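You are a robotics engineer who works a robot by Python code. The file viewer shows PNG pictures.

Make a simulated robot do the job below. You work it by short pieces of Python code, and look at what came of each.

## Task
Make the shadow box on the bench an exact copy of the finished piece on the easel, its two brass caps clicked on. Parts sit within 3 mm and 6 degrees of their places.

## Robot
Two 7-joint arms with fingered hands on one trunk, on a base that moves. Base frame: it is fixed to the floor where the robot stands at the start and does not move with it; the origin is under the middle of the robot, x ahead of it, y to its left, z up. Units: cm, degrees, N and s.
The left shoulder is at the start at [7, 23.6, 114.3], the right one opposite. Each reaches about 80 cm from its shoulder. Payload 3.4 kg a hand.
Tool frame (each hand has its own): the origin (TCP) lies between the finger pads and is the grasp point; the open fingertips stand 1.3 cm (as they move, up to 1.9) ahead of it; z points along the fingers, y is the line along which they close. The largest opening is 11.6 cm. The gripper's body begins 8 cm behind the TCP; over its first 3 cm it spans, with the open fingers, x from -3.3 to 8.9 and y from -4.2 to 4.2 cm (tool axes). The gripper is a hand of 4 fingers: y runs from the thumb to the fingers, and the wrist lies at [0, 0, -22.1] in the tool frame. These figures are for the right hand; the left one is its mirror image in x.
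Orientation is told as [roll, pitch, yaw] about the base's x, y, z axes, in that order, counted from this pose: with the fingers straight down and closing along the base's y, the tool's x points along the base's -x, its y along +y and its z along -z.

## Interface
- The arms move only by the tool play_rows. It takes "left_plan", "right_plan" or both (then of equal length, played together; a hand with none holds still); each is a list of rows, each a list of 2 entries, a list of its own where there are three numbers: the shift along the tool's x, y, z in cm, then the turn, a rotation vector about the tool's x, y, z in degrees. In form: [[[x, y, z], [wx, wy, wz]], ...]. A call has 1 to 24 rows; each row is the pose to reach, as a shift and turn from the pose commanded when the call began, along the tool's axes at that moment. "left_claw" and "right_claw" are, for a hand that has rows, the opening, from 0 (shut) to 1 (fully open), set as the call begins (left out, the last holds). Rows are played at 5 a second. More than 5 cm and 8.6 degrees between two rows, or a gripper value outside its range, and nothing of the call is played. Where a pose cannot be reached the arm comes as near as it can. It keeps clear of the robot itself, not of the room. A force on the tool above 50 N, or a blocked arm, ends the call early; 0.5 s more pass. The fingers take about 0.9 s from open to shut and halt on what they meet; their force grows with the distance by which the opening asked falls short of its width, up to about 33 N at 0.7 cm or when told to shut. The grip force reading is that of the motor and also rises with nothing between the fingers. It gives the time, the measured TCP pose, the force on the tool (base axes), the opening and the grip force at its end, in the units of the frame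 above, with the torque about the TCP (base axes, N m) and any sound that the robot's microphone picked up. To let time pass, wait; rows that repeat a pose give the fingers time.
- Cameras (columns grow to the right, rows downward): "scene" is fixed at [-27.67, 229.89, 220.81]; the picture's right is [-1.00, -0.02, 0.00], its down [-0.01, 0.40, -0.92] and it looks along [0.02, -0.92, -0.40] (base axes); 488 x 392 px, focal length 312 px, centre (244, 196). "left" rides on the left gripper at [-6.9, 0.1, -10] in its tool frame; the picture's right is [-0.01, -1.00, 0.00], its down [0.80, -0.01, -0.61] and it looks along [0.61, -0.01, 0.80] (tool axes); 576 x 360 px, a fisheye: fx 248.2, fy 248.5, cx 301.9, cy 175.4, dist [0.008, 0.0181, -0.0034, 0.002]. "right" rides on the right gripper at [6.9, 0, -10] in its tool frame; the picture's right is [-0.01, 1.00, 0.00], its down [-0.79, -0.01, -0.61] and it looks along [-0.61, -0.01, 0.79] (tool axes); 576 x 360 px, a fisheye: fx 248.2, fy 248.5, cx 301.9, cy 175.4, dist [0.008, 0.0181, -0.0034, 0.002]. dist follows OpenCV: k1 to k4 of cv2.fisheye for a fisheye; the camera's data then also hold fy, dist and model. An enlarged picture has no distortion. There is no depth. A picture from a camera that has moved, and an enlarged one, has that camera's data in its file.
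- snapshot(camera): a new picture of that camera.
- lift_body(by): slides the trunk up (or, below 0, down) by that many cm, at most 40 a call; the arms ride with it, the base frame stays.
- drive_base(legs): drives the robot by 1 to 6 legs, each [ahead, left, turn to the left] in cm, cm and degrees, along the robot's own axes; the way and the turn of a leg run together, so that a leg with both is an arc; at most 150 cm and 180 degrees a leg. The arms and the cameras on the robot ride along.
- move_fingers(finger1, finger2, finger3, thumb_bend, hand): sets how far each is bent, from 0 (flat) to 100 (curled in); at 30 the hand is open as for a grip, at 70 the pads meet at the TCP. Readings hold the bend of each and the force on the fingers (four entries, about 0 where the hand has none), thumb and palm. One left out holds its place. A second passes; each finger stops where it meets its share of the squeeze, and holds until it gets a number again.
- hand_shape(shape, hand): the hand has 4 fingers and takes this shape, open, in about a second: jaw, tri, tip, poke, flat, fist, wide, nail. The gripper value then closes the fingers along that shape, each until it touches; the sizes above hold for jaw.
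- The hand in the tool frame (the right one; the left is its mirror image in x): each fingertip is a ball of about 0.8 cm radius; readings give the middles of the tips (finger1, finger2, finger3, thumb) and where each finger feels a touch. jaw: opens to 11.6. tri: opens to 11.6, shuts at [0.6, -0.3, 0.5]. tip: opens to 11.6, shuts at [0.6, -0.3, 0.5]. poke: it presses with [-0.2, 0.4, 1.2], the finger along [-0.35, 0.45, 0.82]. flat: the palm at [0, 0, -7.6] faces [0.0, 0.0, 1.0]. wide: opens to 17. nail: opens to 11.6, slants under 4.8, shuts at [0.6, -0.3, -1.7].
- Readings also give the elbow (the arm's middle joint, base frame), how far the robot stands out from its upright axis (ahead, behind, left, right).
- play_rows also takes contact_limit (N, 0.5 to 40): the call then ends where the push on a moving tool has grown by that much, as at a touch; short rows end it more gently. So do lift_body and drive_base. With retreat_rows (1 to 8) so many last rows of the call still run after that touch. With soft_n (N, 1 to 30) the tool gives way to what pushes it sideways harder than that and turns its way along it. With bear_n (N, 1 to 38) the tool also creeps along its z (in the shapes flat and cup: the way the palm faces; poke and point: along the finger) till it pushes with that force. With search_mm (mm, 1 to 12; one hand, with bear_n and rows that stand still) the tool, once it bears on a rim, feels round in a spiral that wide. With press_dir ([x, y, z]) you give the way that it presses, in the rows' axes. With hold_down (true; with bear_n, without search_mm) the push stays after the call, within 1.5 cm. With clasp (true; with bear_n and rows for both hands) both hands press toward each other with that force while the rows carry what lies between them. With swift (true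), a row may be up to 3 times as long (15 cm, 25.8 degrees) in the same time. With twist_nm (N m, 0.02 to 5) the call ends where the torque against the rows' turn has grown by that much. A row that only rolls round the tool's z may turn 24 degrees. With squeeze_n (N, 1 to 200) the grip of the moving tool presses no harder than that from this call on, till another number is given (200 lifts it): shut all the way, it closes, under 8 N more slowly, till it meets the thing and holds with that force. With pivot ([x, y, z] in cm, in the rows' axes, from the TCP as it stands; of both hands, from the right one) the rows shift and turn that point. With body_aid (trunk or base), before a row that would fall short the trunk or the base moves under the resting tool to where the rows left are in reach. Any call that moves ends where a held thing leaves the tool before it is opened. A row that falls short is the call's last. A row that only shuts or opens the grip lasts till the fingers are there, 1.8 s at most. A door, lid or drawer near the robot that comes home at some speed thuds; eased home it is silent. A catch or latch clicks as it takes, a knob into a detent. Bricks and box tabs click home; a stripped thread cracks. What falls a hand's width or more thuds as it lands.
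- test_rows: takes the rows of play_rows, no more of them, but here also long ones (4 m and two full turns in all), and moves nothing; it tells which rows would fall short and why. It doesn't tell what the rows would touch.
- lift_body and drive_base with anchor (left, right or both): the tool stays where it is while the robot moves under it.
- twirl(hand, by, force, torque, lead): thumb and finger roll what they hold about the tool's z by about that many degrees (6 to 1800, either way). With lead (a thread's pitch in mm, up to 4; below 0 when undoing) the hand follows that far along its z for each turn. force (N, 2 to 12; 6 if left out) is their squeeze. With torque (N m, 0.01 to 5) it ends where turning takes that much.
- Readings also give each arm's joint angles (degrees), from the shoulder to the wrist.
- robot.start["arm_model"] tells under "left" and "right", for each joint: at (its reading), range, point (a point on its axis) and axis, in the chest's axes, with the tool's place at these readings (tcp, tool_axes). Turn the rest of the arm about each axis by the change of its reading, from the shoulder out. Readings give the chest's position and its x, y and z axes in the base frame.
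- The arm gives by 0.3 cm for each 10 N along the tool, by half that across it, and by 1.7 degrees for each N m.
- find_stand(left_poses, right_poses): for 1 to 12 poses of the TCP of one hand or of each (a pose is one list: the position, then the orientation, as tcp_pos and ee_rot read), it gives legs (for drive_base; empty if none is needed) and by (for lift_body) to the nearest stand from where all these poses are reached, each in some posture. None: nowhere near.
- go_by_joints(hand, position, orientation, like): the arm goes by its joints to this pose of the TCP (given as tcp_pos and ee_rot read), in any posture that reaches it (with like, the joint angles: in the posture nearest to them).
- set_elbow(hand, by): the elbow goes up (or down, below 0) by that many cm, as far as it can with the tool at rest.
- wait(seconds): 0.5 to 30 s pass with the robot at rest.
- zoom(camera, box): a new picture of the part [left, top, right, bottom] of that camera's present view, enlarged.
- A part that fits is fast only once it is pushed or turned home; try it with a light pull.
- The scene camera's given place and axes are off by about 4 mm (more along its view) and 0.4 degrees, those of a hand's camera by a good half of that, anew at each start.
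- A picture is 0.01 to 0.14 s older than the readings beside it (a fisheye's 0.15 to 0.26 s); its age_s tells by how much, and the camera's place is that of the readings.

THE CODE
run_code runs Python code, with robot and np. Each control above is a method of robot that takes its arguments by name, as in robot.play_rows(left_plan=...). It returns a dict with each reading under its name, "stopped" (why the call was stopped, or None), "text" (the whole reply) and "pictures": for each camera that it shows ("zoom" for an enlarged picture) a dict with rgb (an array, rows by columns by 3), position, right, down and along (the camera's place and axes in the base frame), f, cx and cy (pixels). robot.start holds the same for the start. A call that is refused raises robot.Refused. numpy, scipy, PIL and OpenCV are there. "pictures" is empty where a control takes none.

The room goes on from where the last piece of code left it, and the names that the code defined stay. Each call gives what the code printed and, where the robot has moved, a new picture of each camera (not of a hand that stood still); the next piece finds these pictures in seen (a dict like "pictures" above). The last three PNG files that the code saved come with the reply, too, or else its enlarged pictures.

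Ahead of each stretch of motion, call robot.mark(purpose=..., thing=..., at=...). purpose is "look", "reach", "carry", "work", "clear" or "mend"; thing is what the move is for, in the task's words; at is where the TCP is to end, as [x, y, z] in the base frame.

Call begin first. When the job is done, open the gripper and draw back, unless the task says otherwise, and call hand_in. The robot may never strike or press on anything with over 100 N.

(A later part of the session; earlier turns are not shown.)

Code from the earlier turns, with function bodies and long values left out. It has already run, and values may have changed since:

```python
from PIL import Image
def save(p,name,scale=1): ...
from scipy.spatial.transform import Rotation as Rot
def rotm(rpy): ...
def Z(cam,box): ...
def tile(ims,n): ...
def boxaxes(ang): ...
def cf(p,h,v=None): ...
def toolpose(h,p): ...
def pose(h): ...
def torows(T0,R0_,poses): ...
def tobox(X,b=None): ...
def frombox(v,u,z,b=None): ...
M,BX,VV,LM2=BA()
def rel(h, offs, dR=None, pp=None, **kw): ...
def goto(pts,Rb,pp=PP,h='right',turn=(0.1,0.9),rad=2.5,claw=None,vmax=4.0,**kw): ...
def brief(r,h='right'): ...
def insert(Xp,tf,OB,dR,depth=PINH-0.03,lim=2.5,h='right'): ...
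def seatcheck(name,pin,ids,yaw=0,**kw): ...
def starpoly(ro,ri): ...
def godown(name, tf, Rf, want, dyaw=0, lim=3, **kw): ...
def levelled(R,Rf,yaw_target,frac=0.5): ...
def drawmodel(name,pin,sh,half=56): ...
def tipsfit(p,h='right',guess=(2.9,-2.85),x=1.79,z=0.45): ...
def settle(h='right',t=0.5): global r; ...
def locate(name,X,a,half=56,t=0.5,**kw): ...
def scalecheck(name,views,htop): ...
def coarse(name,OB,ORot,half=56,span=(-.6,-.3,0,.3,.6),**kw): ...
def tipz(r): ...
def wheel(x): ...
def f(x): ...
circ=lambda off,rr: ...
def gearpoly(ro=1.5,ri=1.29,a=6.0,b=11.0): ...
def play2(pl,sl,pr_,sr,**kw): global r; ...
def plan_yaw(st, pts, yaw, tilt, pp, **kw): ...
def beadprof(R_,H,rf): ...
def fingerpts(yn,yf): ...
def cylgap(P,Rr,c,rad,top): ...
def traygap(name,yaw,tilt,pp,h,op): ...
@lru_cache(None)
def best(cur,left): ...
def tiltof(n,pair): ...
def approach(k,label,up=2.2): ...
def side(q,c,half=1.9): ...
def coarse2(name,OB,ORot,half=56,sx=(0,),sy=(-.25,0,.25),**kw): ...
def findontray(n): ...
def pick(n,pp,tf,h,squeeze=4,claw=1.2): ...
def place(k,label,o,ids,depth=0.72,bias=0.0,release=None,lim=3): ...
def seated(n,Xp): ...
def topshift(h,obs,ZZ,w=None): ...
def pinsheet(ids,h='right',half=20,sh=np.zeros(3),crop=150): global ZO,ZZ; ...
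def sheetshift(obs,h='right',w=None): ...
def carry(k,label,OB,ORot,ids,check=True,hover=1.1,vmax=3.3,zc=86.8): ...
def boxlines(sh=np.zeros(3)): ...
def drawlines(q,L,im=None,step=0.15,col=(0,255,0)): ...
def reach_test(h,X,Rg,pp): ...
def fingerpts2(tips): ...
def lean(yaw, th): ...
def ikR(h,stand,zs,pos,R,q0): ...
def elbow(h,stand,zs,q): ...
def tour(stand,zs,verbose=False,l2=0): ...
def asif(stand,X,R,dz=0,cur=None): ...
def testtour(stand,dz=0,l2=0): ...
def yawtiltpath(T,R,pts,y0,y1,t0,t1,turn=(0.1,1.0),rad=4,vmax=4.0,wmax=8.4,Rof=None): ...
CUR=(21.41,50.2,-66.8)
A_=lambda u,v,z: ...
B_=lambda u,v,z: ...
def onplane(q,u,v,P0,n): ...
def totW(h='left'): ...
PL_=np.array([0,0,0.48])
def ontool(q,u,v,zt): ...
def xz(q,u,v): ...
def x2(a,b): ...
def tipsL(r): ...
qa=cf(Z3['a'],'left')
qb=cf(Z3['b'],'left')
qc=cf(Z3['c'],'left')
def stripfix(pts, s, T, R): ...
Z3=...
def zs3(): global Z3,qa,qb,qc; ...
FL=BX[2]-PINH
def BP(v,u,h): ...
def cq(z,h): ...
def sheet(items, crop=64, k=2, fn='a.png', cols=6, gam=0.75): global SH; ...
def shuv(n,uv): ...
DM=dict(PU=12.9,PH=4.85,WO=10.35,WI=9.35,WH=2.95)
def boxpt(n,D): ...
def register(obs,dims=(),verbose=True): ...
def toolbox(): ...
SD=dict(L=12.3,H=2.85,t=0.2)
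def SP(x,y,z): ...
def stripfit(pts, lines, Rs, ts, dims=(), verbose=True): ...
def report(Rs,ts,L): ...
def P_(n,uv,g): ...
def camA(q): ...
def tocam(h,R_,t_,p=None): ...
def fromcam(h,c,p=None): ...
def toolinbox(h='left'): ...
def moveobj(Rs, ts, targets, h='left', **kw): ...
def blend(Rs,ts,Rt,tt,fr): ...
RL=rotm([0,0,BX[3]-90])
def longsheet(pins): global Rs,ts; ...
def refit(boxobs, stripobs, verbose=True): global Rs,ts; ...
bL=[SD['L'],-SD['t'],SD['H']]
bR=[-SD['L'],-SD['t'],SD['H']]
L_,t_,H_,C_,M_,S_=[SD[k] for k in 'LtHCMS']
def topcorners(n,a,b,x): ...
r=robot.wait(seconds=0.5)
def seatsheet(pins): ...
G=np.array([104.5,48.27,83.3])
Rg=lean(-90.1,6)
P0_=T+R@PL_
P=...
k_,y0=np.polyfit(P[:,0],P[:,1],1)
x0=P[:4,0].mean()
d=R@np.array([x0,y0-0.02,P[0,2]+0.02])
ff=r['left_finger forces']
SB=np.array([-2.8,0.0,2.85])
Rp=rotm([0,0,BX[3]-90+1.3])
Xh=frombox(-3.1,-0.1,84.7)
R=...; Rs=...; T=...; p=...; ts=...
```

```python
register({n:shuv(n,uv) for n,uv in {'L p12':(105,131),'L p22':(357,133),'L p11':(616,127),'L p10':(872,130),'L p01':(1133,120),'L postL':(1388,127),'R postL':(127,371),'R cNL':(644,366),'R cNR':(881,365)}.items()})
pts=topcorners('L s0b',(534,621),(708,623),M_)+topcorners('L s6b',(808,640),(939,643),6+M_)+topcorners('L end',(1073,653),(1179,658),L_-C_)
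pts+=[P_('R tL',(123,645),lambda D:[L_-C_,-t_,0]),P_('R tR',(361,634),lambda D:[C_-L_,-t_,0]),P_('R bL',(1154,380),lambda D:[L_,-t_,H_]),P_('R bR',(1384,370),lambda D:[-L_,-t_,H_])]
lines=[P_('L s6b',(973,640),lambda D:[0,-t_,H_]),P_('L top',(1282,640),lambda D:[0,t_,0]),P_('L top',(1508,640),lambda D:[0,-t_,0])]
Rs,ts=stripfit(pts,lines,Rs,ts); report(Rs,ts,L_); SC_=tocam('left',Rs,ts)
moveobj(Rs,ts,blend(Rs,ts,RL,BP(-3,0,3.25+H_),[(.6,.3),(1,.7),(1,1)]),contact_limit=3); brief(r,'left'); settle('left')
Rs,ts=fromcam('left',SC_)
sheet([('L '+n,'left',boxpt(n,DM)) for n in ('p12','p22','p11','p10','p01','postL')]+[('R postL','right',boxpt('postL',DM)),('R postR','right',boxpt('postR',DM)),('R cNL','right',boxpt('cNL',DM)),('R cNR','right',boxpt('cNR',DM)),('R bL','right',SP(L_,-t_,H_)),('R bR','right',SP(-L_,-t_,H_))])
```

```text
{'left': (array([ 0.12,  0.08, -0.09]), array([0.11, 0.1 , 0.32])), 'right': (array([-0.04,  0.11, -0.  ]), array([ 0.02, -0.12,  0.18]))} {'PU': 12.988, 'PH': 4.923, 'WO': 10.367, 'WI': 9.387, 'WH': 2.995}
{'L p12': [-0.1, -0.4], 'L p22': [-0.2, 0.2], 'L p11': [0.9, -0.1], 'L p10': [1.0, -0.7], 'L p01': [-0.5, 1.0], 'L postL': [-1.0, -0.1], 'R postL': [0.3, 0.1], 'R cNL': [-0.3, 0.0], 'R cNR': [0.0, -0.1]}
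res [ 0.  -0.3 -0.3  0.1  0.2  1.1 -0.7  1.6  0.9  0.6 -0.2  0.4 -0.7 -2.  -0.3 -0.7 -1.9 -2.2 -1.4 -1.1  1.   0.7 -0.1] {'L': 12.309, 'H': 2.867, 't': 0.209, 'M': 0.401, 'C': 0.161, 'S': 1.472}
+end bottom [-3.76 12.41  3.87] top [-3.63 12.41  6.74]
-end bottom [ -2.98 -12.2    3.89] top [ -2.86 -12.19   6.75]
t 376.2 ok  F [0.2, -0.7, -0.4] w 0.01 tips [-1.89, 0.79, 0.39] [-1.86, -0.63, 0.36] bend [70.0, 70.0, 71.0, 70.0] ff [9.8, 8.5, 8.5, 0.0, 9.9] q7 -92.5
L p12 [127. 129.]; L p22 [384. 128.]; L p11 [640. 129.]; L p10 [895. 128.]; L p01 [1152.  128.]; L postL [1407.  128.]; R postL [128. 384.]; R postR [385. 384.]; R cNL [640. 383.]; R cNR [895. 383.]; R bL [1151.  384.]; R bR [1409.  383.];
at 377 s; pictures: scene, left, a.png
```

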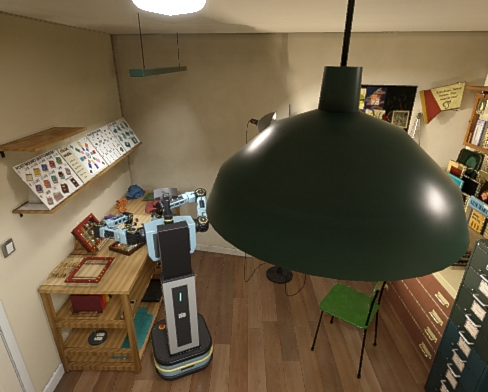

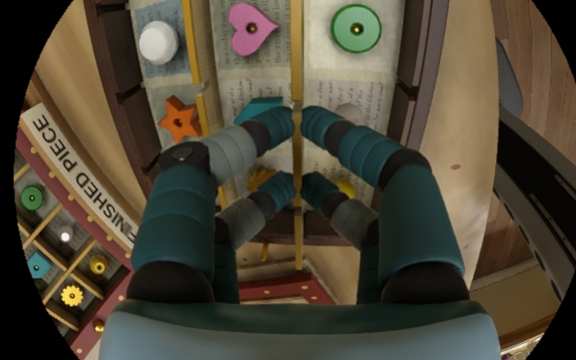

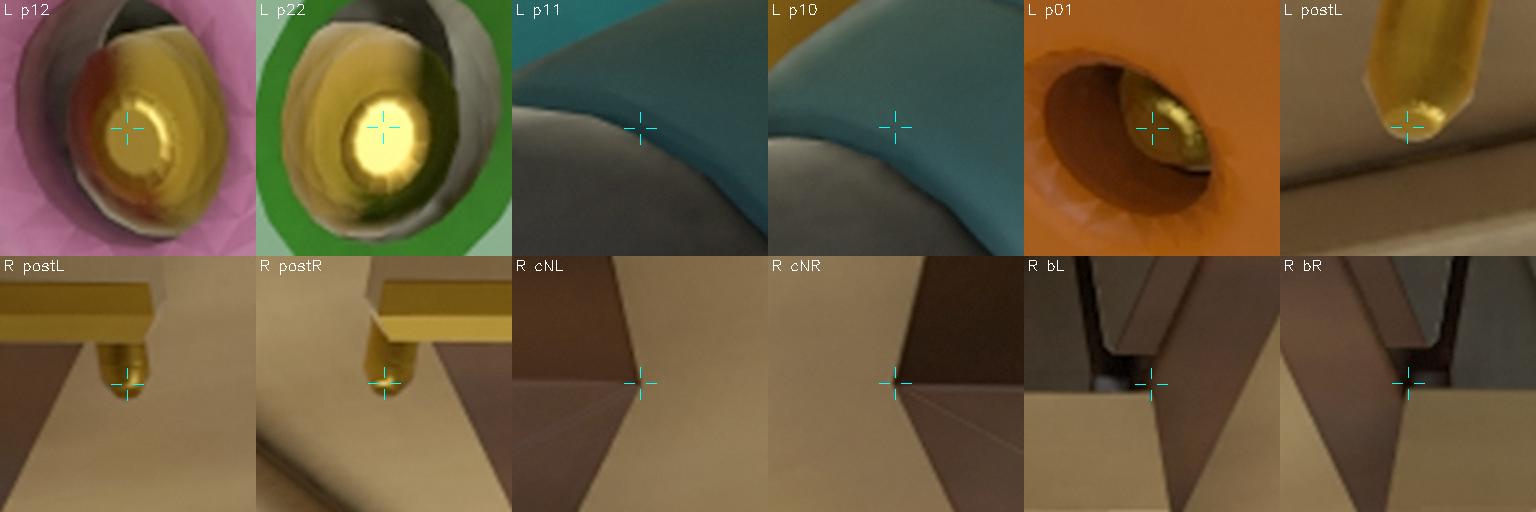

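```python
refit({'L p12':(133,139),'L p22':(385,140),'L p01':(1162,124),'L postL':(1414,123),'R postL':(128,387),'R postR':(385,387),'R cNL':(639,382),'R cNR':(895,383)},{'R bL':((1152,392),bL),'R bR':((1408,388),bR)}); report(Rs,ts,L_)
def lower(Rt,pos,hs,lim=3.0):
    moveobj(Rs,ts,[(Rt,pos(h_)) for h_ in hs],contact_limit=lim); brief(r,'left'); stp=r['stopped']; settle('left')
    F=np.array(r['left_mean force']); up,lf=boxaxes(BX[3]); print('F v,u,z',np.round([F@up,F@lf,F[2]],2),r['left_torque']); return stp
e_=tobox(ts+Rs@[0,0,H_])-[-3,0,FL]
if np.abs(e_[:2]).max()<0.2:
    lower(RL,lambda h_:BP(-3,0,h_+H_),(3.2,2.9,2.5,2.0,1.5,1.0,0.5))
    Rs,ts=fromcam('left',SC_); seatsheet(['p12','p22','postL']); print(tobox(ts)-[0,0,FL+H_])
```

```text
{'L p12': [0.7, -0.5], 'L p22': [-0.1, -0.8], 'L p01': [0.0, 1.2], 'L postL': [-0.7, -0.8], 'R postL': [0.3, -0.8], 'R postR': [0.1, -1.1], 'R cNL': [1.1, 1.2], 'R cNR': [0.1, 0.8], 'R bL': [-1.0, -0.7], 'R bR': [-0.8, 0.1]} [-0.4  0.1 -0.1 -0.1 -0.  -0.3  0.5 -0.2  0.1 -0.  -0.   0.1]
+end bottom [-2.94 12.37  3.19] top [-2.94 12.37  6.05]
-end bottom [ -2.88 -12.24   3.17] top [ -2.88 -12.25   6.03]
t 378.3 STOP stopped in row 5 (left hand): the force on the tool changed by as much as was asked; the c F [-0.2, 1.2, -0.3] w 0.01 tips [-1.89, 0.79, 0.39] [-1.88, -0.58, 0.48] bend [70.0, 70.0, 71.0, 70.0] ff [10.1, 8.5, 9.3, 0.1, 9.7] q7 -93.0
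F v,u,z [-0.29  1.7  -0.02] [0.05, -0.04, 0.05]
L p12 [128. 127.]; L p22 [385. 128.]; L postL [640. 128.]; R postL [897. 128.]; R postR [1151.  128.]; R tL [1409.  129.]; R tR [127. 385.]; L end [383. 385.]; L s0b [639. 383.]; [-3.13 -0.17  2.26]
at 379 s; pictures: scene, left, a.png
```

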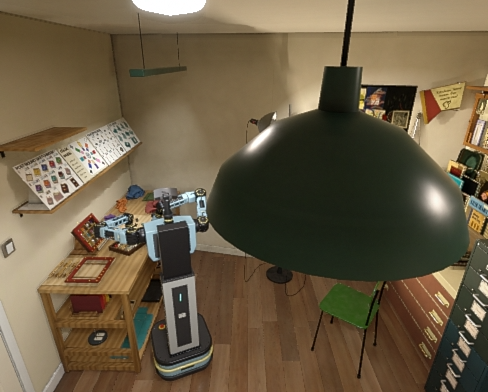

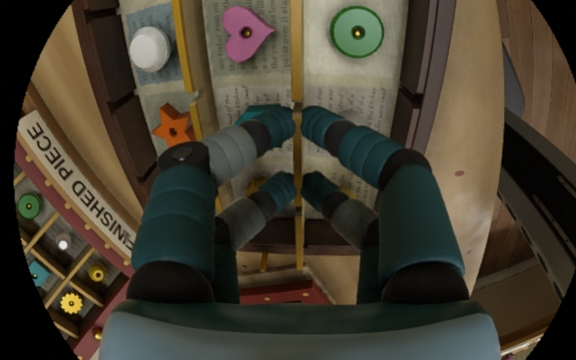

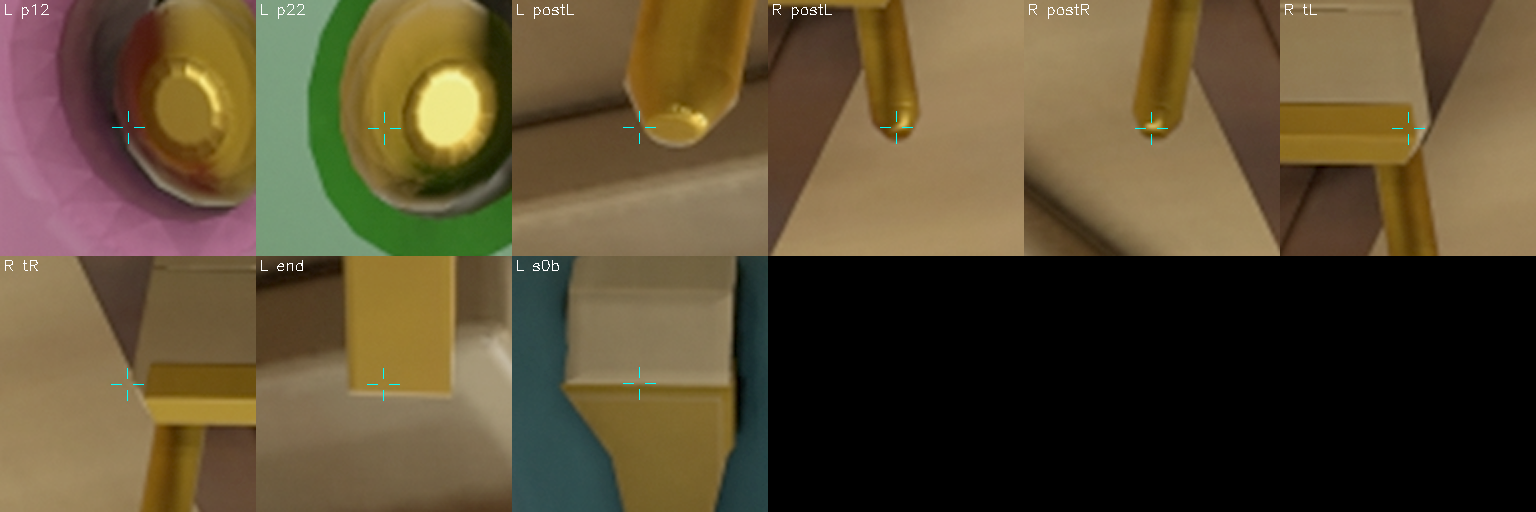

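```python
register({n:shuv(n,uv) for n,uv in {'L p12':(183,105),'L p22':(448,108),'L postL':(674,129),'R postL':(899,128),'R postR':(1154,128)}.items()},verbose=False)
pts=topcorners('L s0b',(562,385),(735,386),M_)+topcorners('L end',(348,392),(451,395),L_-C_)+[P_('R tL',(1413,135),lambda D:[L_-C_,-t_,0]),P_('R tR',(147,398),lambda D:[C_-L_,-t_,0])]
Rs,ts=stripfit(pts,[],Rs,ts); report(Rs,ts,L_); SC_=tocam('left',Rs,ts)
b=tobox(ts+Rs@[0,0,H_])-[0,0,FL]; print(b)
uu=b[1]+0.1
moveobj(Rs,ts,[(RL,BP(-3,uu,h_+H_)) for h_ in np.linspace(b[2],0.35,5)[1:]],contact_limit=6,soft_n=2); brief(r,'left'); settle('left'); print(r['left_mean force'],r['left_torque'])
Rs,ts=fromcam('left',SC_); seatsheet(['p12','p22','postL']); print(tobox(ts)-[0,0,FL+H_])
```

```text
res [-0.5  0.2 -0.5  0.7  0.4 -0.3  0.3  0.1  0.3 -0.4 -2.4 -1.1] {'L': 12.309, 'H': 2.867, 't': 0.209, 'M': 0.401, 'C': 0.161, 'S': 1.472}
+end bottom [-2.97 12.21  2.32] top [-2.97 12.2   5.19]
-end bottom [ -2.99 -12.41   2.2 ] top [ -3.   -12.42   5.06]
[-2.98 -0.1   2.26]
t 380.2 ok  F [0.1, 1.3, -0.5] w 0.01 tips [-1.9, 0.8, 0.52] [-1.88, -0.58, 0.48] bend [70.0, 70.0, 71.0, 70.0] ff [9.8, 8.5, 8.5, 0.1, 9.7] q7 -93.1
[0.22, 0.03, 0.02] [0.0, 0.0, 0.04]
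L p12 [128. 128.]; L p22 [384. 128.]; L postL [640. 129.]; R postL [897. 127.]; R postR [1152.  129.]; R tL [1407.  128.]; R tR [127. 384.]; L end [384. 384.]; L s0b [640. 384.]; [-2.92  0.08  0.4 ]
at 381 s; pictures: scene, left, a.png
```

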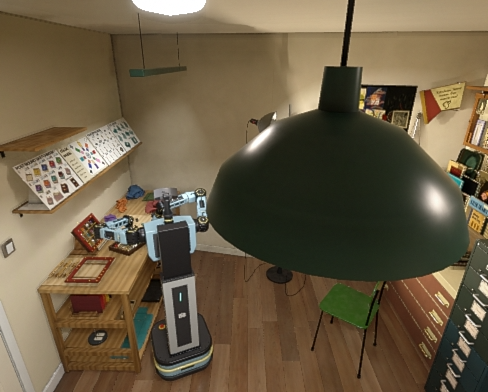

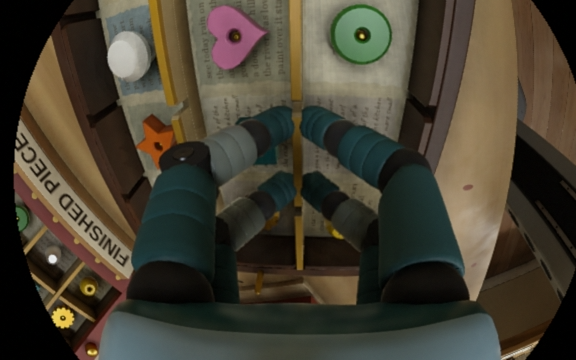

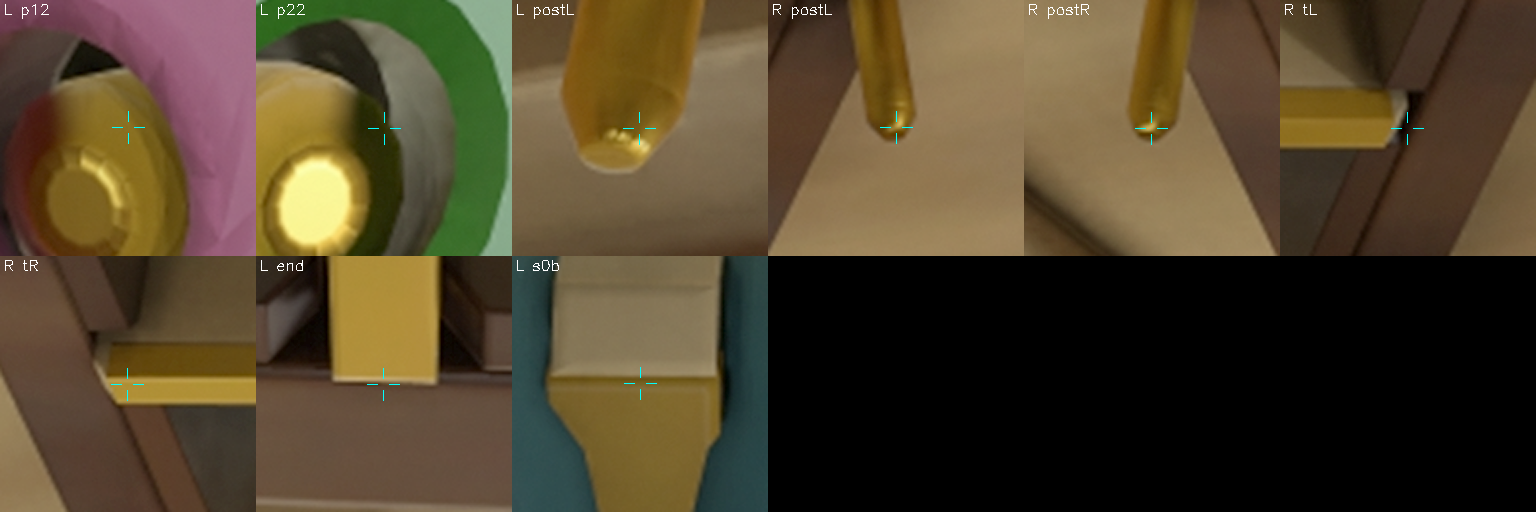

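```python
robot.mark(purpose='clear',thing='second long divider',at=[float(x) for x in pose('left')[0]])
rel('left',[[0,0,0]]*2,claw=1.15/11.6,squeeze_n=10); brief(r,'left'); settle('left'); tipsL(r)
Rs,ts=RL,BP(-3,0,H_); seatsheet(['p12','p22','postL'])
st=pose('left')
for x_,th_ in ((95.35,0),(101.4,0),(101.4,3),(107.4,15),(107.4,20),(107.4,25),(107.4,30)):
    Rg=lean(-90.1,th_); G=np.array([x_,42.27,83.25])
    ps=[(np.array([80,38,91.]),lean(-100,0)),(G+[0,0,3]-Rg@PL_,Rg),(G-Rg@PL_,Rg)]
    q,e=ikR('left',CUR,114.1,ps[-1][0],Rg,np.array([85,85,-95,45,-85,80,-150.])); print(x_,th_,robot.test_rows(left_plan=torows(*st,ps))['text'].split('left fingertips')[0][:150].strip(),q.round(),round(e,2))
```

```text
t 381.9 ok  F [-0.3, -0.2, 0.1] w 1.19 tips [-1.93, 1.33, 0.47] [-1.9, -1.4, 0.46] bend [66.0, 66.0, 66.0, 66.0] ff [0.0, 0.0, 0.1, 0.0, 0.0] q7 -93.1
   tips [[-1.93, 1.33, 0.47], [1.88, 1.38, 0.44], [1.88, -1.39, 0.48], [-1.9, -1.4, 0.46]] ff [0.0, 0.0, 0.0, 0.0, 0.1] F [0.2, 1.1, -0.8]
L p12 [128. 128.]; L p22 [384. 127.]; L postL [640. 128.]; R postL [896. 127.]; R postR [1153.  129.]; R tL [1408.  129.]; R tR [128. 384.]; L end [384. 384.]; L s0b [640. 385.]; 95.35 0 every row is in reach [  82.   88.  -98.   66.  -84.   75. -136.] 0.0
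101.4 0 every row is in reach [  77.   70.  -94.   29.  -78.   79. -155.] 0.0
101.4 3 every row is in reach [  79.   76.  -96.   40.  -81.   75. -149.] 0.0
107.4 15 every row is in reach [  76.   68.  -95.   26.  -83.   64. -155.] 0.0
107.4 20 every row is in reach [  78.   76.  -98.   43.  -90.   58. -143.] 0.0
107.4 25 every row is in reach [  79.   81.  -99.   53.  -97.   54. -134.] 0.0
107.4 30 every row is in reach [  78.   84. -100.   61. -106.   50. -126.] 0.0
at 382 s; pictures: scene, left, a.png
```

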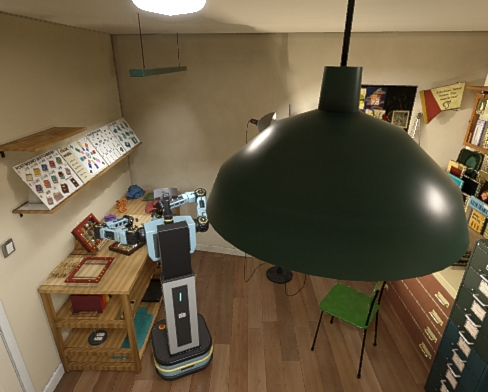

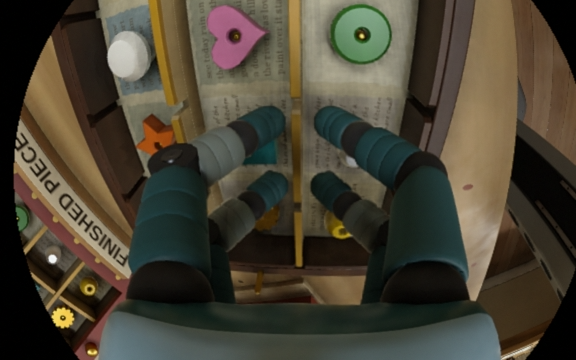

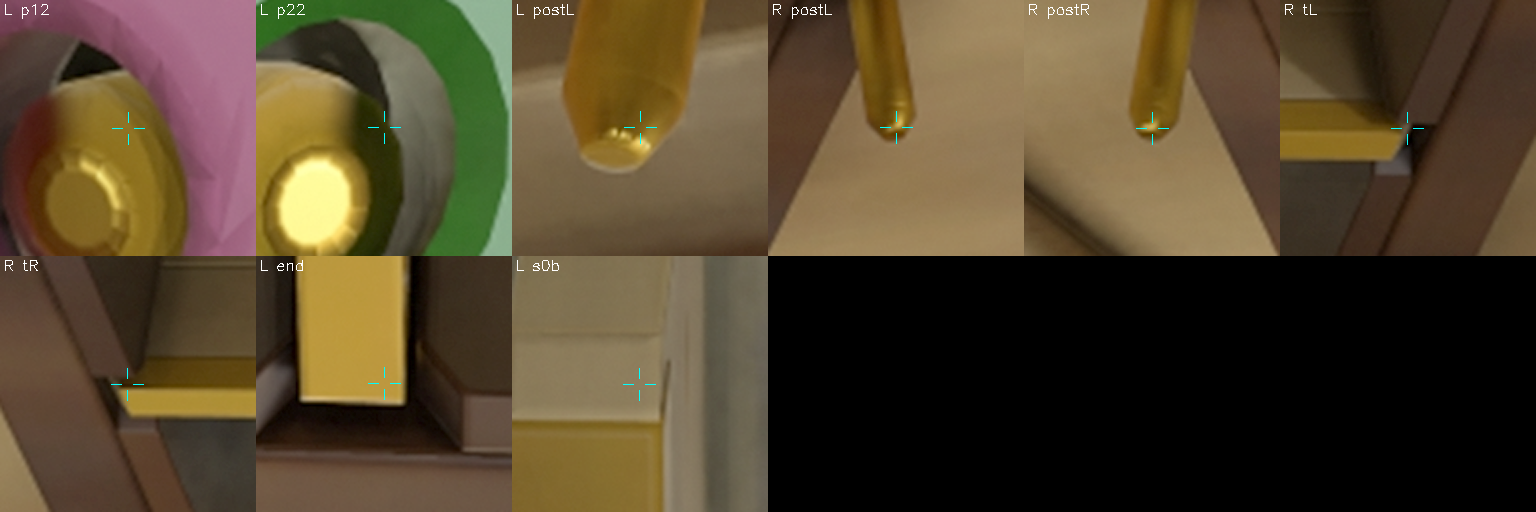

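```python
G=np.array([101.4,42.4,83.3]); Rg=lean(-90.1,2)
robot.mark(purpose='reach',thing='first short divider',at=[float(x) for x in G-Rg@PL_])
T,R=pose('left'); P0_=T+R@PL_
goto([P0_+[0,0,5.5],[80,37,89.5],G+[0,0,5.2],G+[0,0,2.2]],Rg,pp=PL_,h='left',turn=(0.1,0.8),rad=3.5); brief(r,'left'); p=settle('left')
def zs4():
    global Z3,qa,qb,qc
    Z3={'a':Z('left',[232,0,372,60]),'b':Z('left',[262,100,342,180]),'c':Z('left',[252,195,352,295])}
    qa,qb,qc=[cf(Z3[k],'left') for k in 'abc']; save(tile([Z3[k]['rgb'] for k in 'abc'],3),'a.png')
zs4()
```

```text
t 386.4 ok  F [-0.3, 0.1, 1.0] w 1.19 tips [-1.93, 1.33, 0.47] [-1.9, -1.4, 0.46] bend [66.0, 66.0, 66.0, 66.0] ff [0.0, 0.0, 0.0, 0.0, 0.0] q7 -148.3
at 387 s; pictures: scene, left, a.png
```

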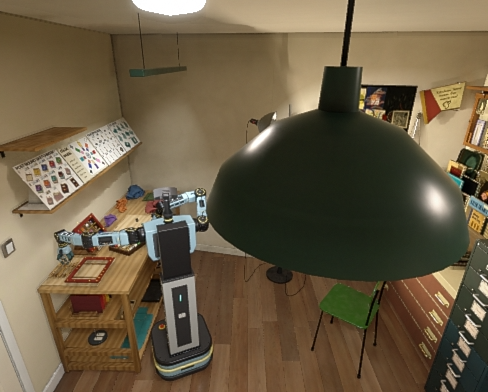

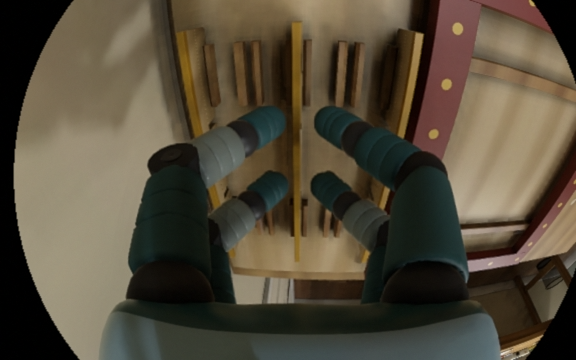

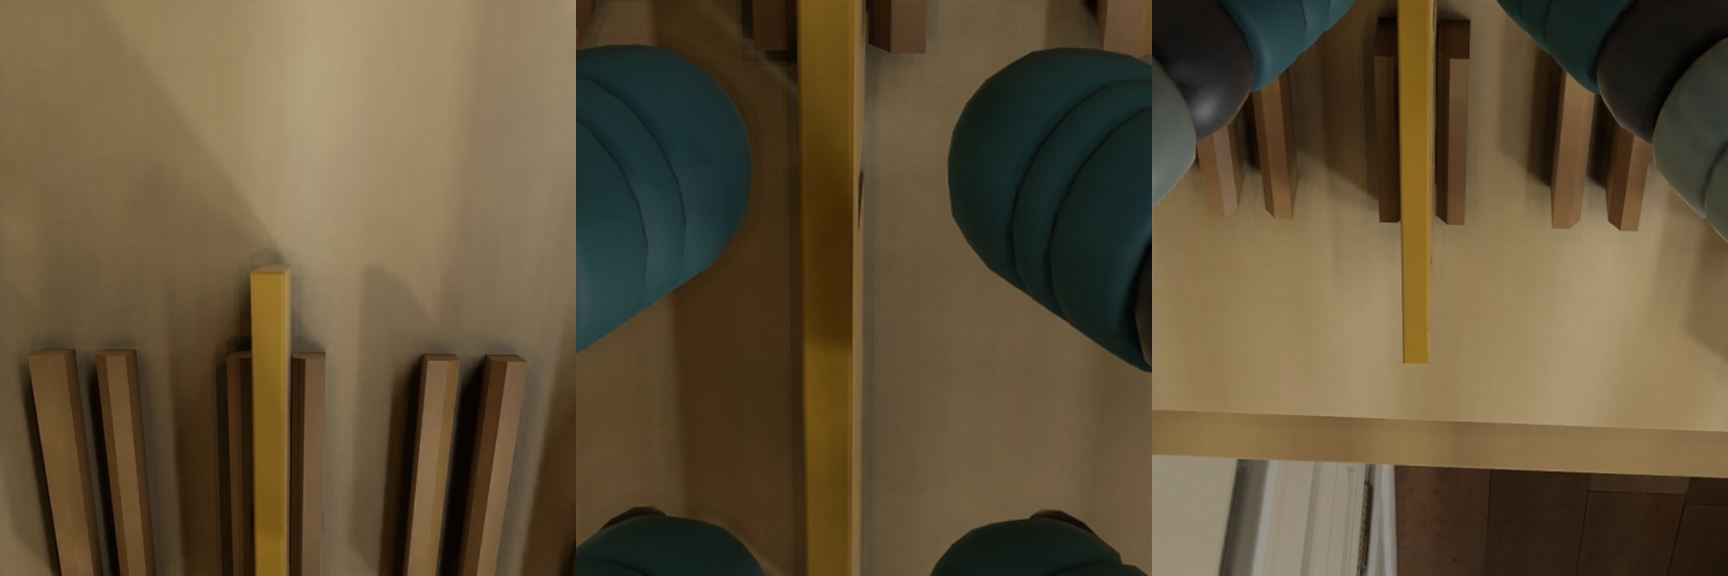

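```python
T,R=toolpose('left',p); LS=9.3
P=stripfix([(qa,269.5,272),(qc,1416-1152,363)],[-LS,LS],T,R); print(P,[T+R@x for x in P])
k_,y0=np.polyfit(P[:,0],P[:,1],1); x0=P[:,0].mean(); print(np.degrees(k_),y0,x0)
GV=2.9
d=R@np.array([x0-GV,y0+0.02,P[0,2]+0.05])
rel('left',[d*[.8,.8,.35],d*[1,1,.7],d],dR=R[:,2]*np.degrees(k_),contact_limit=4); brief(r,'left'); p=settle('left'); tipsL(r); zs4()
```

```text
[[-6.35  0.15  2.46]
 [12.25  0.18  2.46]] [array([101.54,  36.12,  83.8 ]), array([101.57,  54.72,  83.81])]
0.11256055976441565 0.15757543576570643 2.948203563223447
t 388.4 ok  F [-0.3, 0.0, 0.3] w 1.19 tips [-1.93, 1.33, 0.47] [-1.9, -1.4, 0.46] bend [66.0, 66.0, 66.0, 66.0] ff [0.1, 0.0, 0.0, 0.0, 0.0] q7 -150.3
   tips [[-1.93, 1.33, 0.47], [1.88, 1.38, 0.44], [1.88, -1.39, 0.48], [-1.9, -1.4, 0.46]] ff [0.0, 0.0, 0.0, 0.0, 0.0] F [0.4, 0.1, 0.0]
at 389 s; pictures: scene, left, a.png
```

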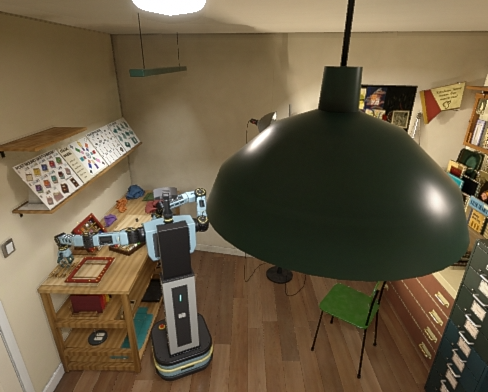

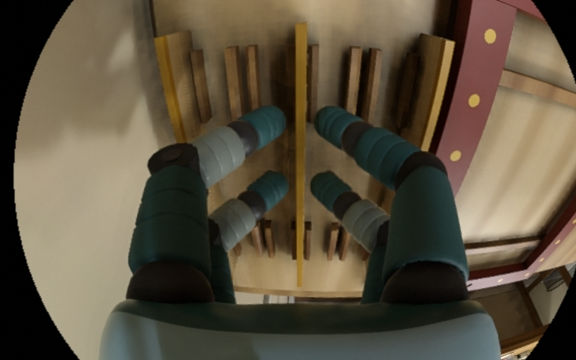

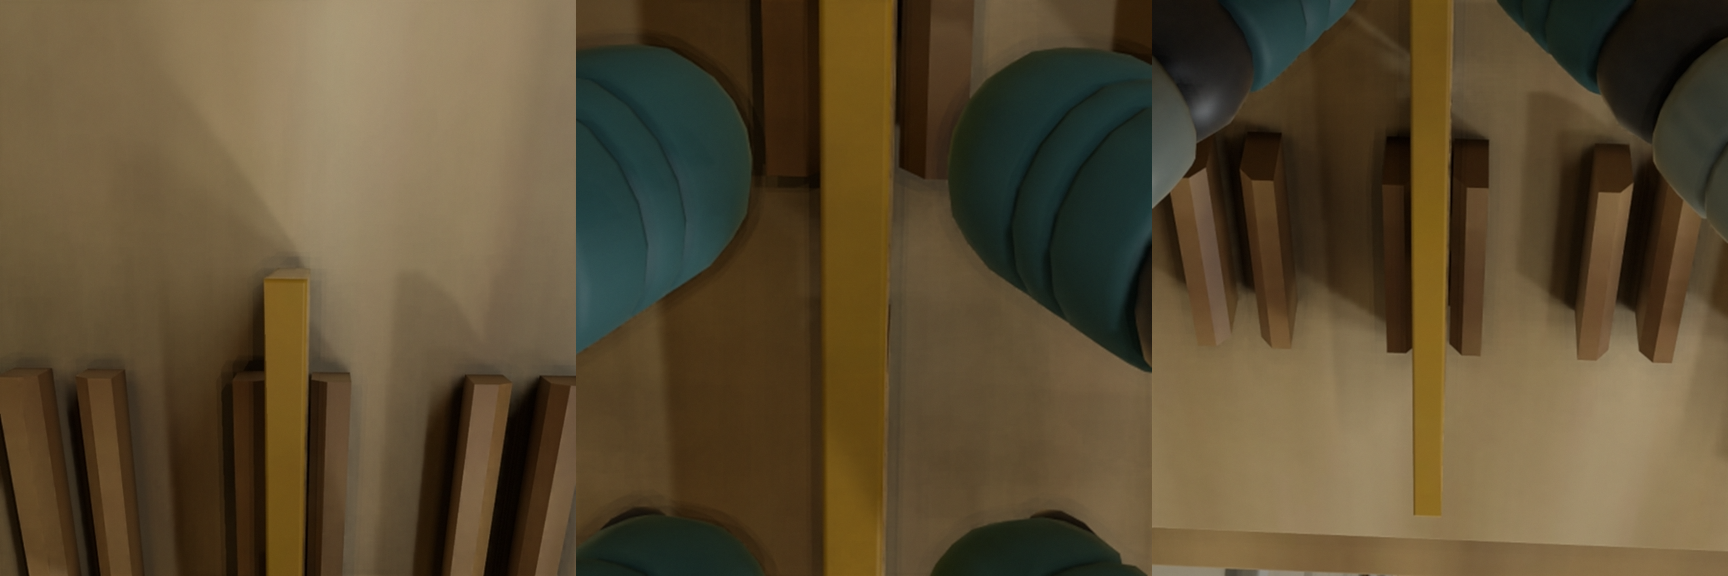

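```python
T,R=toolpose('left',p); P=stripfix([(qa,285.5,279),(qc,1427.5-1152,515)],[-LS,LS],T,R); print(P)
RS=rotm([0,0,BX[3]])
def shortsheet(pins,strip=True):
    it=[('L '+n,'left',boxpt(n,DM)) for n in pins]+[('R postL','right',boxpt('postL',DM)),('R postR','right',boxpt('postR',DM)),('R cNL','right',boxpt('cNL',DM)),('R cNR','right',boxpt('cNR',DM)),('R nb','right',SP(LS,0,H_-0.15)),('R nt','right',SP(LS,0,0))]
    if strip: it+=[('L far','left',SP(-LS,0,0)),('L near','left',SP(LS,0,0)),('L mid','left',SP(-3,0,0)),('R side','right',SP(3,0,H_))]
    sheet(it)
def carryshort(u,P,label,lift=[[0,0,.5],[0,0,1.1],[0,0,1.8]]):
    global Rs,ts,p
    SB=np.array([P[:,0].mean(),0.05,P[0,2]+2.87]); Rp=rotm([0,0,BX[3]+0.3]); Xh=frombox(0,u,84.7)
    robot.mark(purpose='carry',thing=label,at=[float(x) for x in frombox(0,u,80.95)-Rp@SB])
    if lift is not None:
        rel('left',lift,contact_limit=10); brief(r,'left'); tipsL(r)
        if r['stopped']: return
    T,R=pose('left'); X0=T+R@SB
    goto([np.r_[X0[:2],87.5],[77,39,87.5],frombox(0,u+4,87.4),Xh],Rp,pp=SB,h='left',turn=(0.15,0.85),rad=5,vmax=3.6); brief(r,'left'); p=settle('left'); tipsL(r); zs4(); Image.open('a.png').save('b.png')
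    Tb,Rb,_,_=toolinbox(); Rs=Rb; ts=Tb+Rb@(SB-[0,0,2.87])
if -0.3<P[0,2]<0.15:
    rel('left',[[0,0,0]]*2,claw=0.0,squeeze_n=10); brief(r,'left'); ff=r['left_finger forces']
    if min(ff[0],ff[1],ff[2],ff[4])>4:
        carryshort(-6,P,'first short divider'); shortsheet(['p03','p01','p12','p11','p22','postR'])
```

```text
[[-6.4  -0.06 -0.13]
 [12.2  -0.04 -0.13]]
t 390.3 ok  F [0.0, 0.5, -0.3] w 0.01 tips [-1.87, 0.66, 0.44] [-1.89, -0.65, 0.46] bend [70.0, 70.0, 70.0, 70.0] ff [9.8, 8.9, 9.1, 0.0, 9.9] q7 -150.7
t 391.5 ok  F [-0.4, 0.7, -0.2] w 0.01 tips [-1.87, 0.66, 0.44] [-1.89, -0.65, 0.46] bend [70.0, 70.0, 70.0, 70.0] ff [9.9, 9.0, 9.0, 0.1, 9.9] q7 -149.4
   tips [[-1.87, 0.66, 0.44], [1.86, 0.73, 0.38], [1.94, -0.84, 0.39], [-1.89, -0.65, 0.46]] ff [9.9, 9.0, 9.0, 0.1, 9.9] F [-0.4, 0.7, -0.2]
t 396.3 ok  F [-0.3, -0.4, -0.1] w 0.01 tips [-1.87, 0.66, 0.44] [-1.89, -0.65, 0.46] bend [70.0, 70.0, 70.0, 70.0] ff [9.7, 8.9, 8.8, 0.0, 9.7] q7 -20.0
   tips [[-1.87, 0.66, 0.44], [1.86, 0.73, 0.38], [1.92, -0.69, 0.33], [-1.89, -0.65, 0.46]] ff [9.7, 8.9, 8.9, 0.0, 9.8] F [0.5, 0.9, 0.1]
L p03 [128. 127.]; L p01 [383. 128.]; L p12 [640. 127.]; L p11 [896. 127.]; L p22 [1152.  128.]; L postR [1408.  128.]; R postL [128. 383.]; R postR [384. 384.]; R cNL [641. 384.]; R cNR [896. 384.]; R nb [1152.  383.]; R nt [1409.  383.]; L far [128. 640.]; L near [383. 640.]; L mid [640. 640.]; R side [897. 640.];
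at 397 s; pictures: scene, left, b.png, a.png
```

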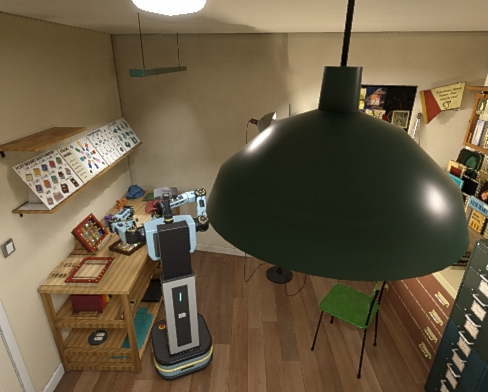

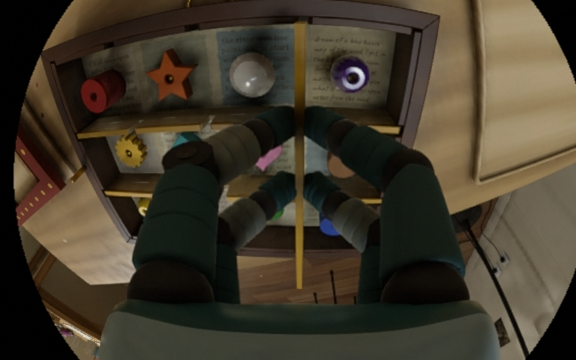

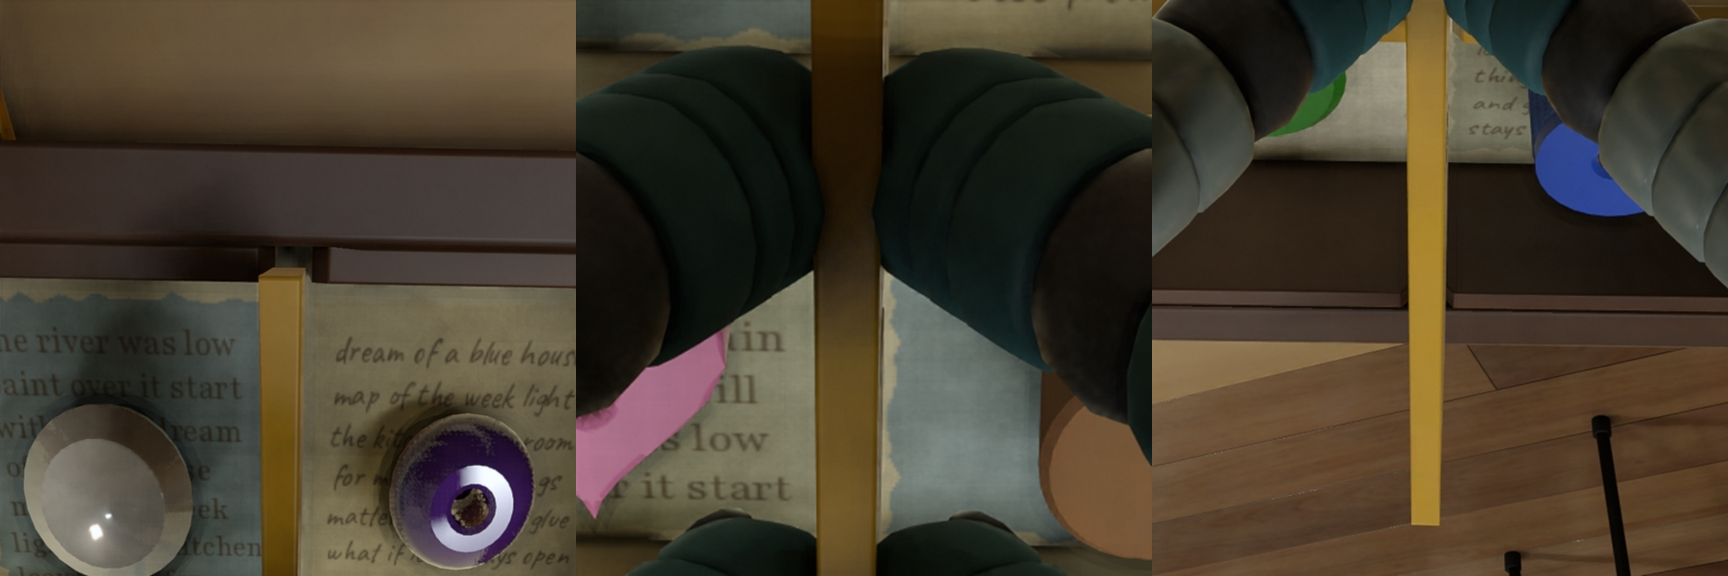

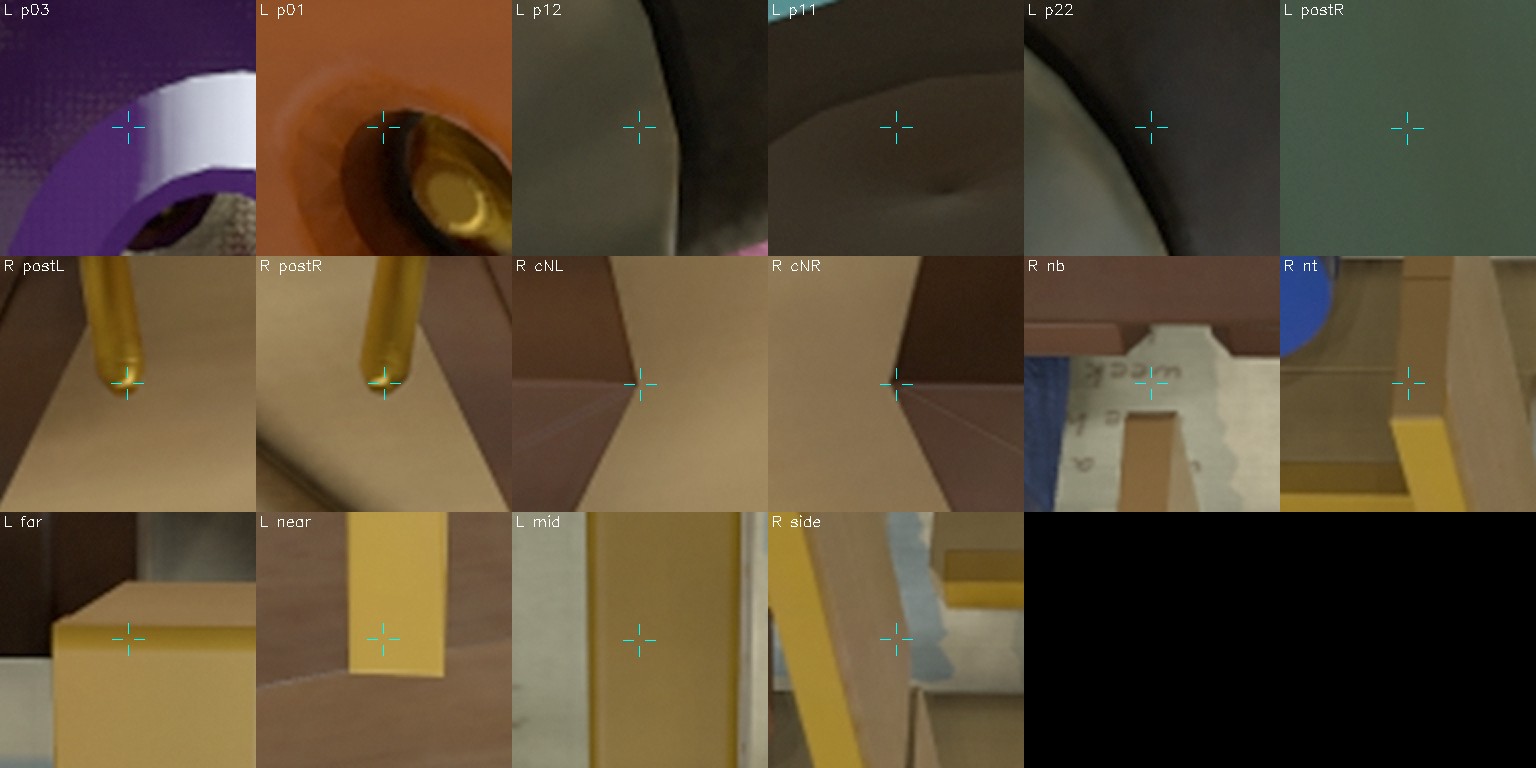

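```python
register({n:shuv(n,uv) for n,uv in {'L p01':(456,200),'R postL':(124,383),'R postR':(380,383),'R cNL':(636,382),'R cNR':(891,383)}.items()})
DM.update(MW=0.43,LH=2.87,LI=9.0)
_bp=boxpt
def boxpt(n,D):
    if n[:2] in ('cF',): return BP(D['WO'],(D['WO']+3)*(1 if n[2]=='L' else -1),D['WH'])
    if n[0] in 'fn' and n[1] in 'ab':   # slot mouths, e.g. fa-6: far wall, +u side, slot at u=-6
        return BP(D['LI']*(1 if n[0]=='f' else -1),float(n[2:])+D['MW']*(1 if n[1]=='a' else -1),D['LH'])
    return _bp(n,D)
Tb,Rb,_,_=toolinbox(); Rs=Rb; ts=Tb+Rb@[2.9,-0.03,-0.13]
def shortsheet(pins,strip=True,**kw):
    it=[('L '+n,'left',boxpt(n,DM)) for n in pins]+[('R postL','right',boxpt('postL',DM)),('R postR','right',boxpt('postR',DM)),('R nb','right',SP(LS,0,H_-0.15)),('R nt','right',SP(LS,0,0))]
    if strip: it+=[('L farA','left',SP(-LS,t_,0)),('L farB','left',SP(-LS,-t_,0)),('L near','left',SP(LS,0,0)),('L mid','left',SP(2.9,0,0))]
    sheet(it,**kw)
shortsheet(['p01','cFL','cFR','postL','fa-6','fb-6','na-6','nb-6','fa0','fb0'])
```

```text
{'left': (array([-0.  , -0.01, -0.01]), array([-0.08,  0.05, -0.03])), 'right': (array([ 0.06,  0.02, -0.  ]), array([ 0.11, -0.05,  0.19]))} {'PU': 12.988, 'PH': 4.923, 'WO': 10.367, 'WI': 9.387, 'WH': 2.995}
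{'L p01': [-0.0, 0.0], 'R postL': [0.1, -0.2], 'R postR': [0.0, 0.1], 'R cNL': [-0.0, 0.2], 'R cNR': [-0.0, -0.1]}
L p01 [128. 128.]; L cFL [384. 129.]; L cFR [641. 128.]; L postL [896. 128.]; L fa-6 [1153.  129.]; L fb-6 [1407.  127.]; L na-6 [128. 383.]; L nb-6 [383. 383.]; L fa0 [640. 384.]; L fb0 [896. 384.]; R postL [1151.  385.]; R postR [1408.  383.]; R nb [128. 639.]; R nt [385. 639.]; L farA [640. 640.]; L farB [896. 639.]; L near [1151.  640.]; L mid [1409.  640.];
at 397 s; pictures: a.png
```

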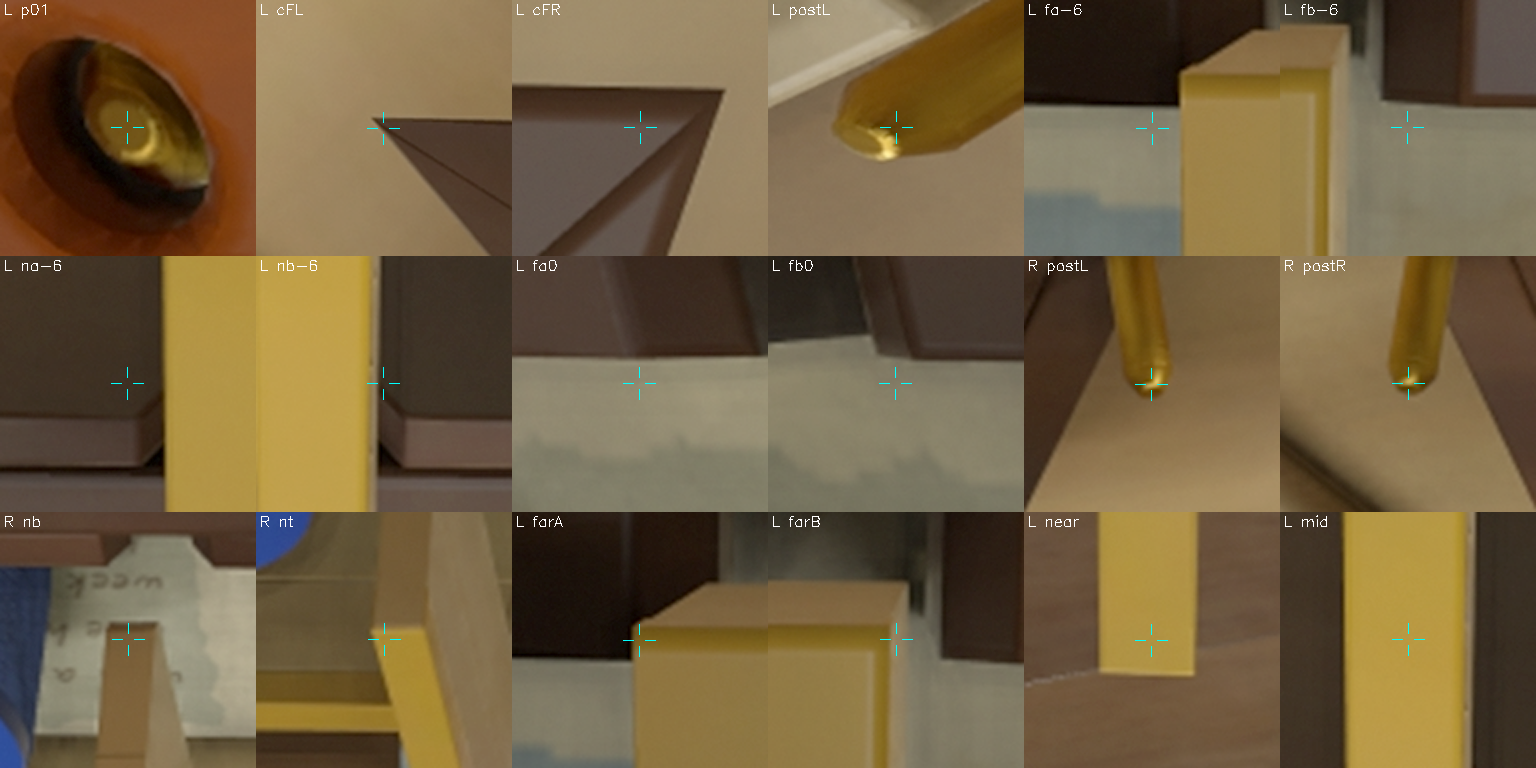

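```python
register({n:shuv(n,uv) for n,uv in {'L p01':(126,128),'L cFL':(372,118),'L cFR':(725,90),'L postL':(866,143),'L fa-6':(1174,106),'L fb-6':(1466,105),'L na-6':(136,418),'L nb-6':(402,422),'L fa0':(640,358),'L fb0':(915,359),'R postL':(1151,385),'R postR':(1408,383)}.items()},('MW','LH','LI'))
SD['LS']=9.3
def shortfit(o,dims=()):
    g={'nbA':('R nb',lambda D:[D['LS'],-t_,H_-C_]),'nbB':('R nb',lambda D:[D['LS'],t_,H_-C_]),'ntA':('R nt',lambda D:[D['LS'],-t_,0]),'ntB':('R nt',lambda D:[D['LS'],t_,0]),
       'farA':('L farA',lambda D:[-D['LS'],t_,0]),'farB':('L farB',lambda D:[-D['LS'],-t_,0]),'farAb':('L farA',lambda D:[-D['LS'],t_,H_-C_]),'farBb':('L farB',lambda D:[-D['LS'],-t_,H_-C_]),
       'nearA':('L near',lambda D:[D['LS'],t_,0]),'nearB':('L near',lambda D:[D['LS'],-t_,0])}
    l={'midA':[0,t_,0],'midB':[0,-t_,0],'midAb':[0,t_,H_],'midBb':[0,-t_,H_]}
    return stripfit([P_(g[k][0],uv,g[k][1]) for k,uv in o.items() if k in g],[P_('L mid',uv,lambda D,k=k:l[k]) for k,uv in o.items() if k in l],Rs,ts,dims)
Rs,ts=shortfit({'nbA':(107,630),'nbB':(157,630),'ntA':(372,629),'ntB':(426,628),'farA':(633,625),'farB':(891,626),'farAb':(709,583),'farBb':(908,582),'nearA':(1100,673),'nearB':(1195,675),'midA':(1343,640),'midB':(1467,640),'midBb':(1474,640)},('LS',)); report(Rs,ts,SD['LS'])
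```

```text
{'left': (array([ 0.38, -0.1 , -0.09]), array([-0.15,  0.06,  0.2 ])), 'right': (array([ 0.02,  0.03, -0.01]), array([ 0.1 , -0.08,  0.19]))} {'PU': 12.988, 'PH': 4.923, 'WO': 10.367, 'WI': 9.387, 'WH': 2.995, 'MW': 0.46, 'LH': 2.839, 'LI': 8.996}
{'L p01': [0.3, -0.8], 'L cFL': [-0.4, 0.8], 'L cFR': [0.3, 1.1], 'L postL': [-0.6, -0.9], 'L fa-6': [0.8, -0.2], 'L fb-6': [-1.9, -0.2], 'L na-6': [0.8, 0.3], 'L nb-6': [1.7, -0.6], 'L fa0': [-1.3, 0.3], 'L fb0': [0.9, 0.1], 'R postL': [-0.0, -0.0], 'R postR': [0.0, 0.0]}
res [-0.4 -0.1  0.1 -0.4  0.4  0.1 -0.1  0.3  0.4  0.3 -0.1 -0.3 -1.8  0.1  1.4 -0.   0.1 -0.2 -0.2  0.2 -0.7  1.  -0.4] {'L': 12.309, 'H': 2.867, 't': 0.209, 'M': 0.401, 'C': 0.161, 'S': 1.472, 'LS': 9.27}
+end bottom [-9.35 -6.09  3.78] top [-9.35 -6.02  6.65]
-end bottom [ 9.19 -5.97  3.76] top [ 9.19 -5.89  6.63]
at 397 s; pictures: none, as the robot has not moved
```

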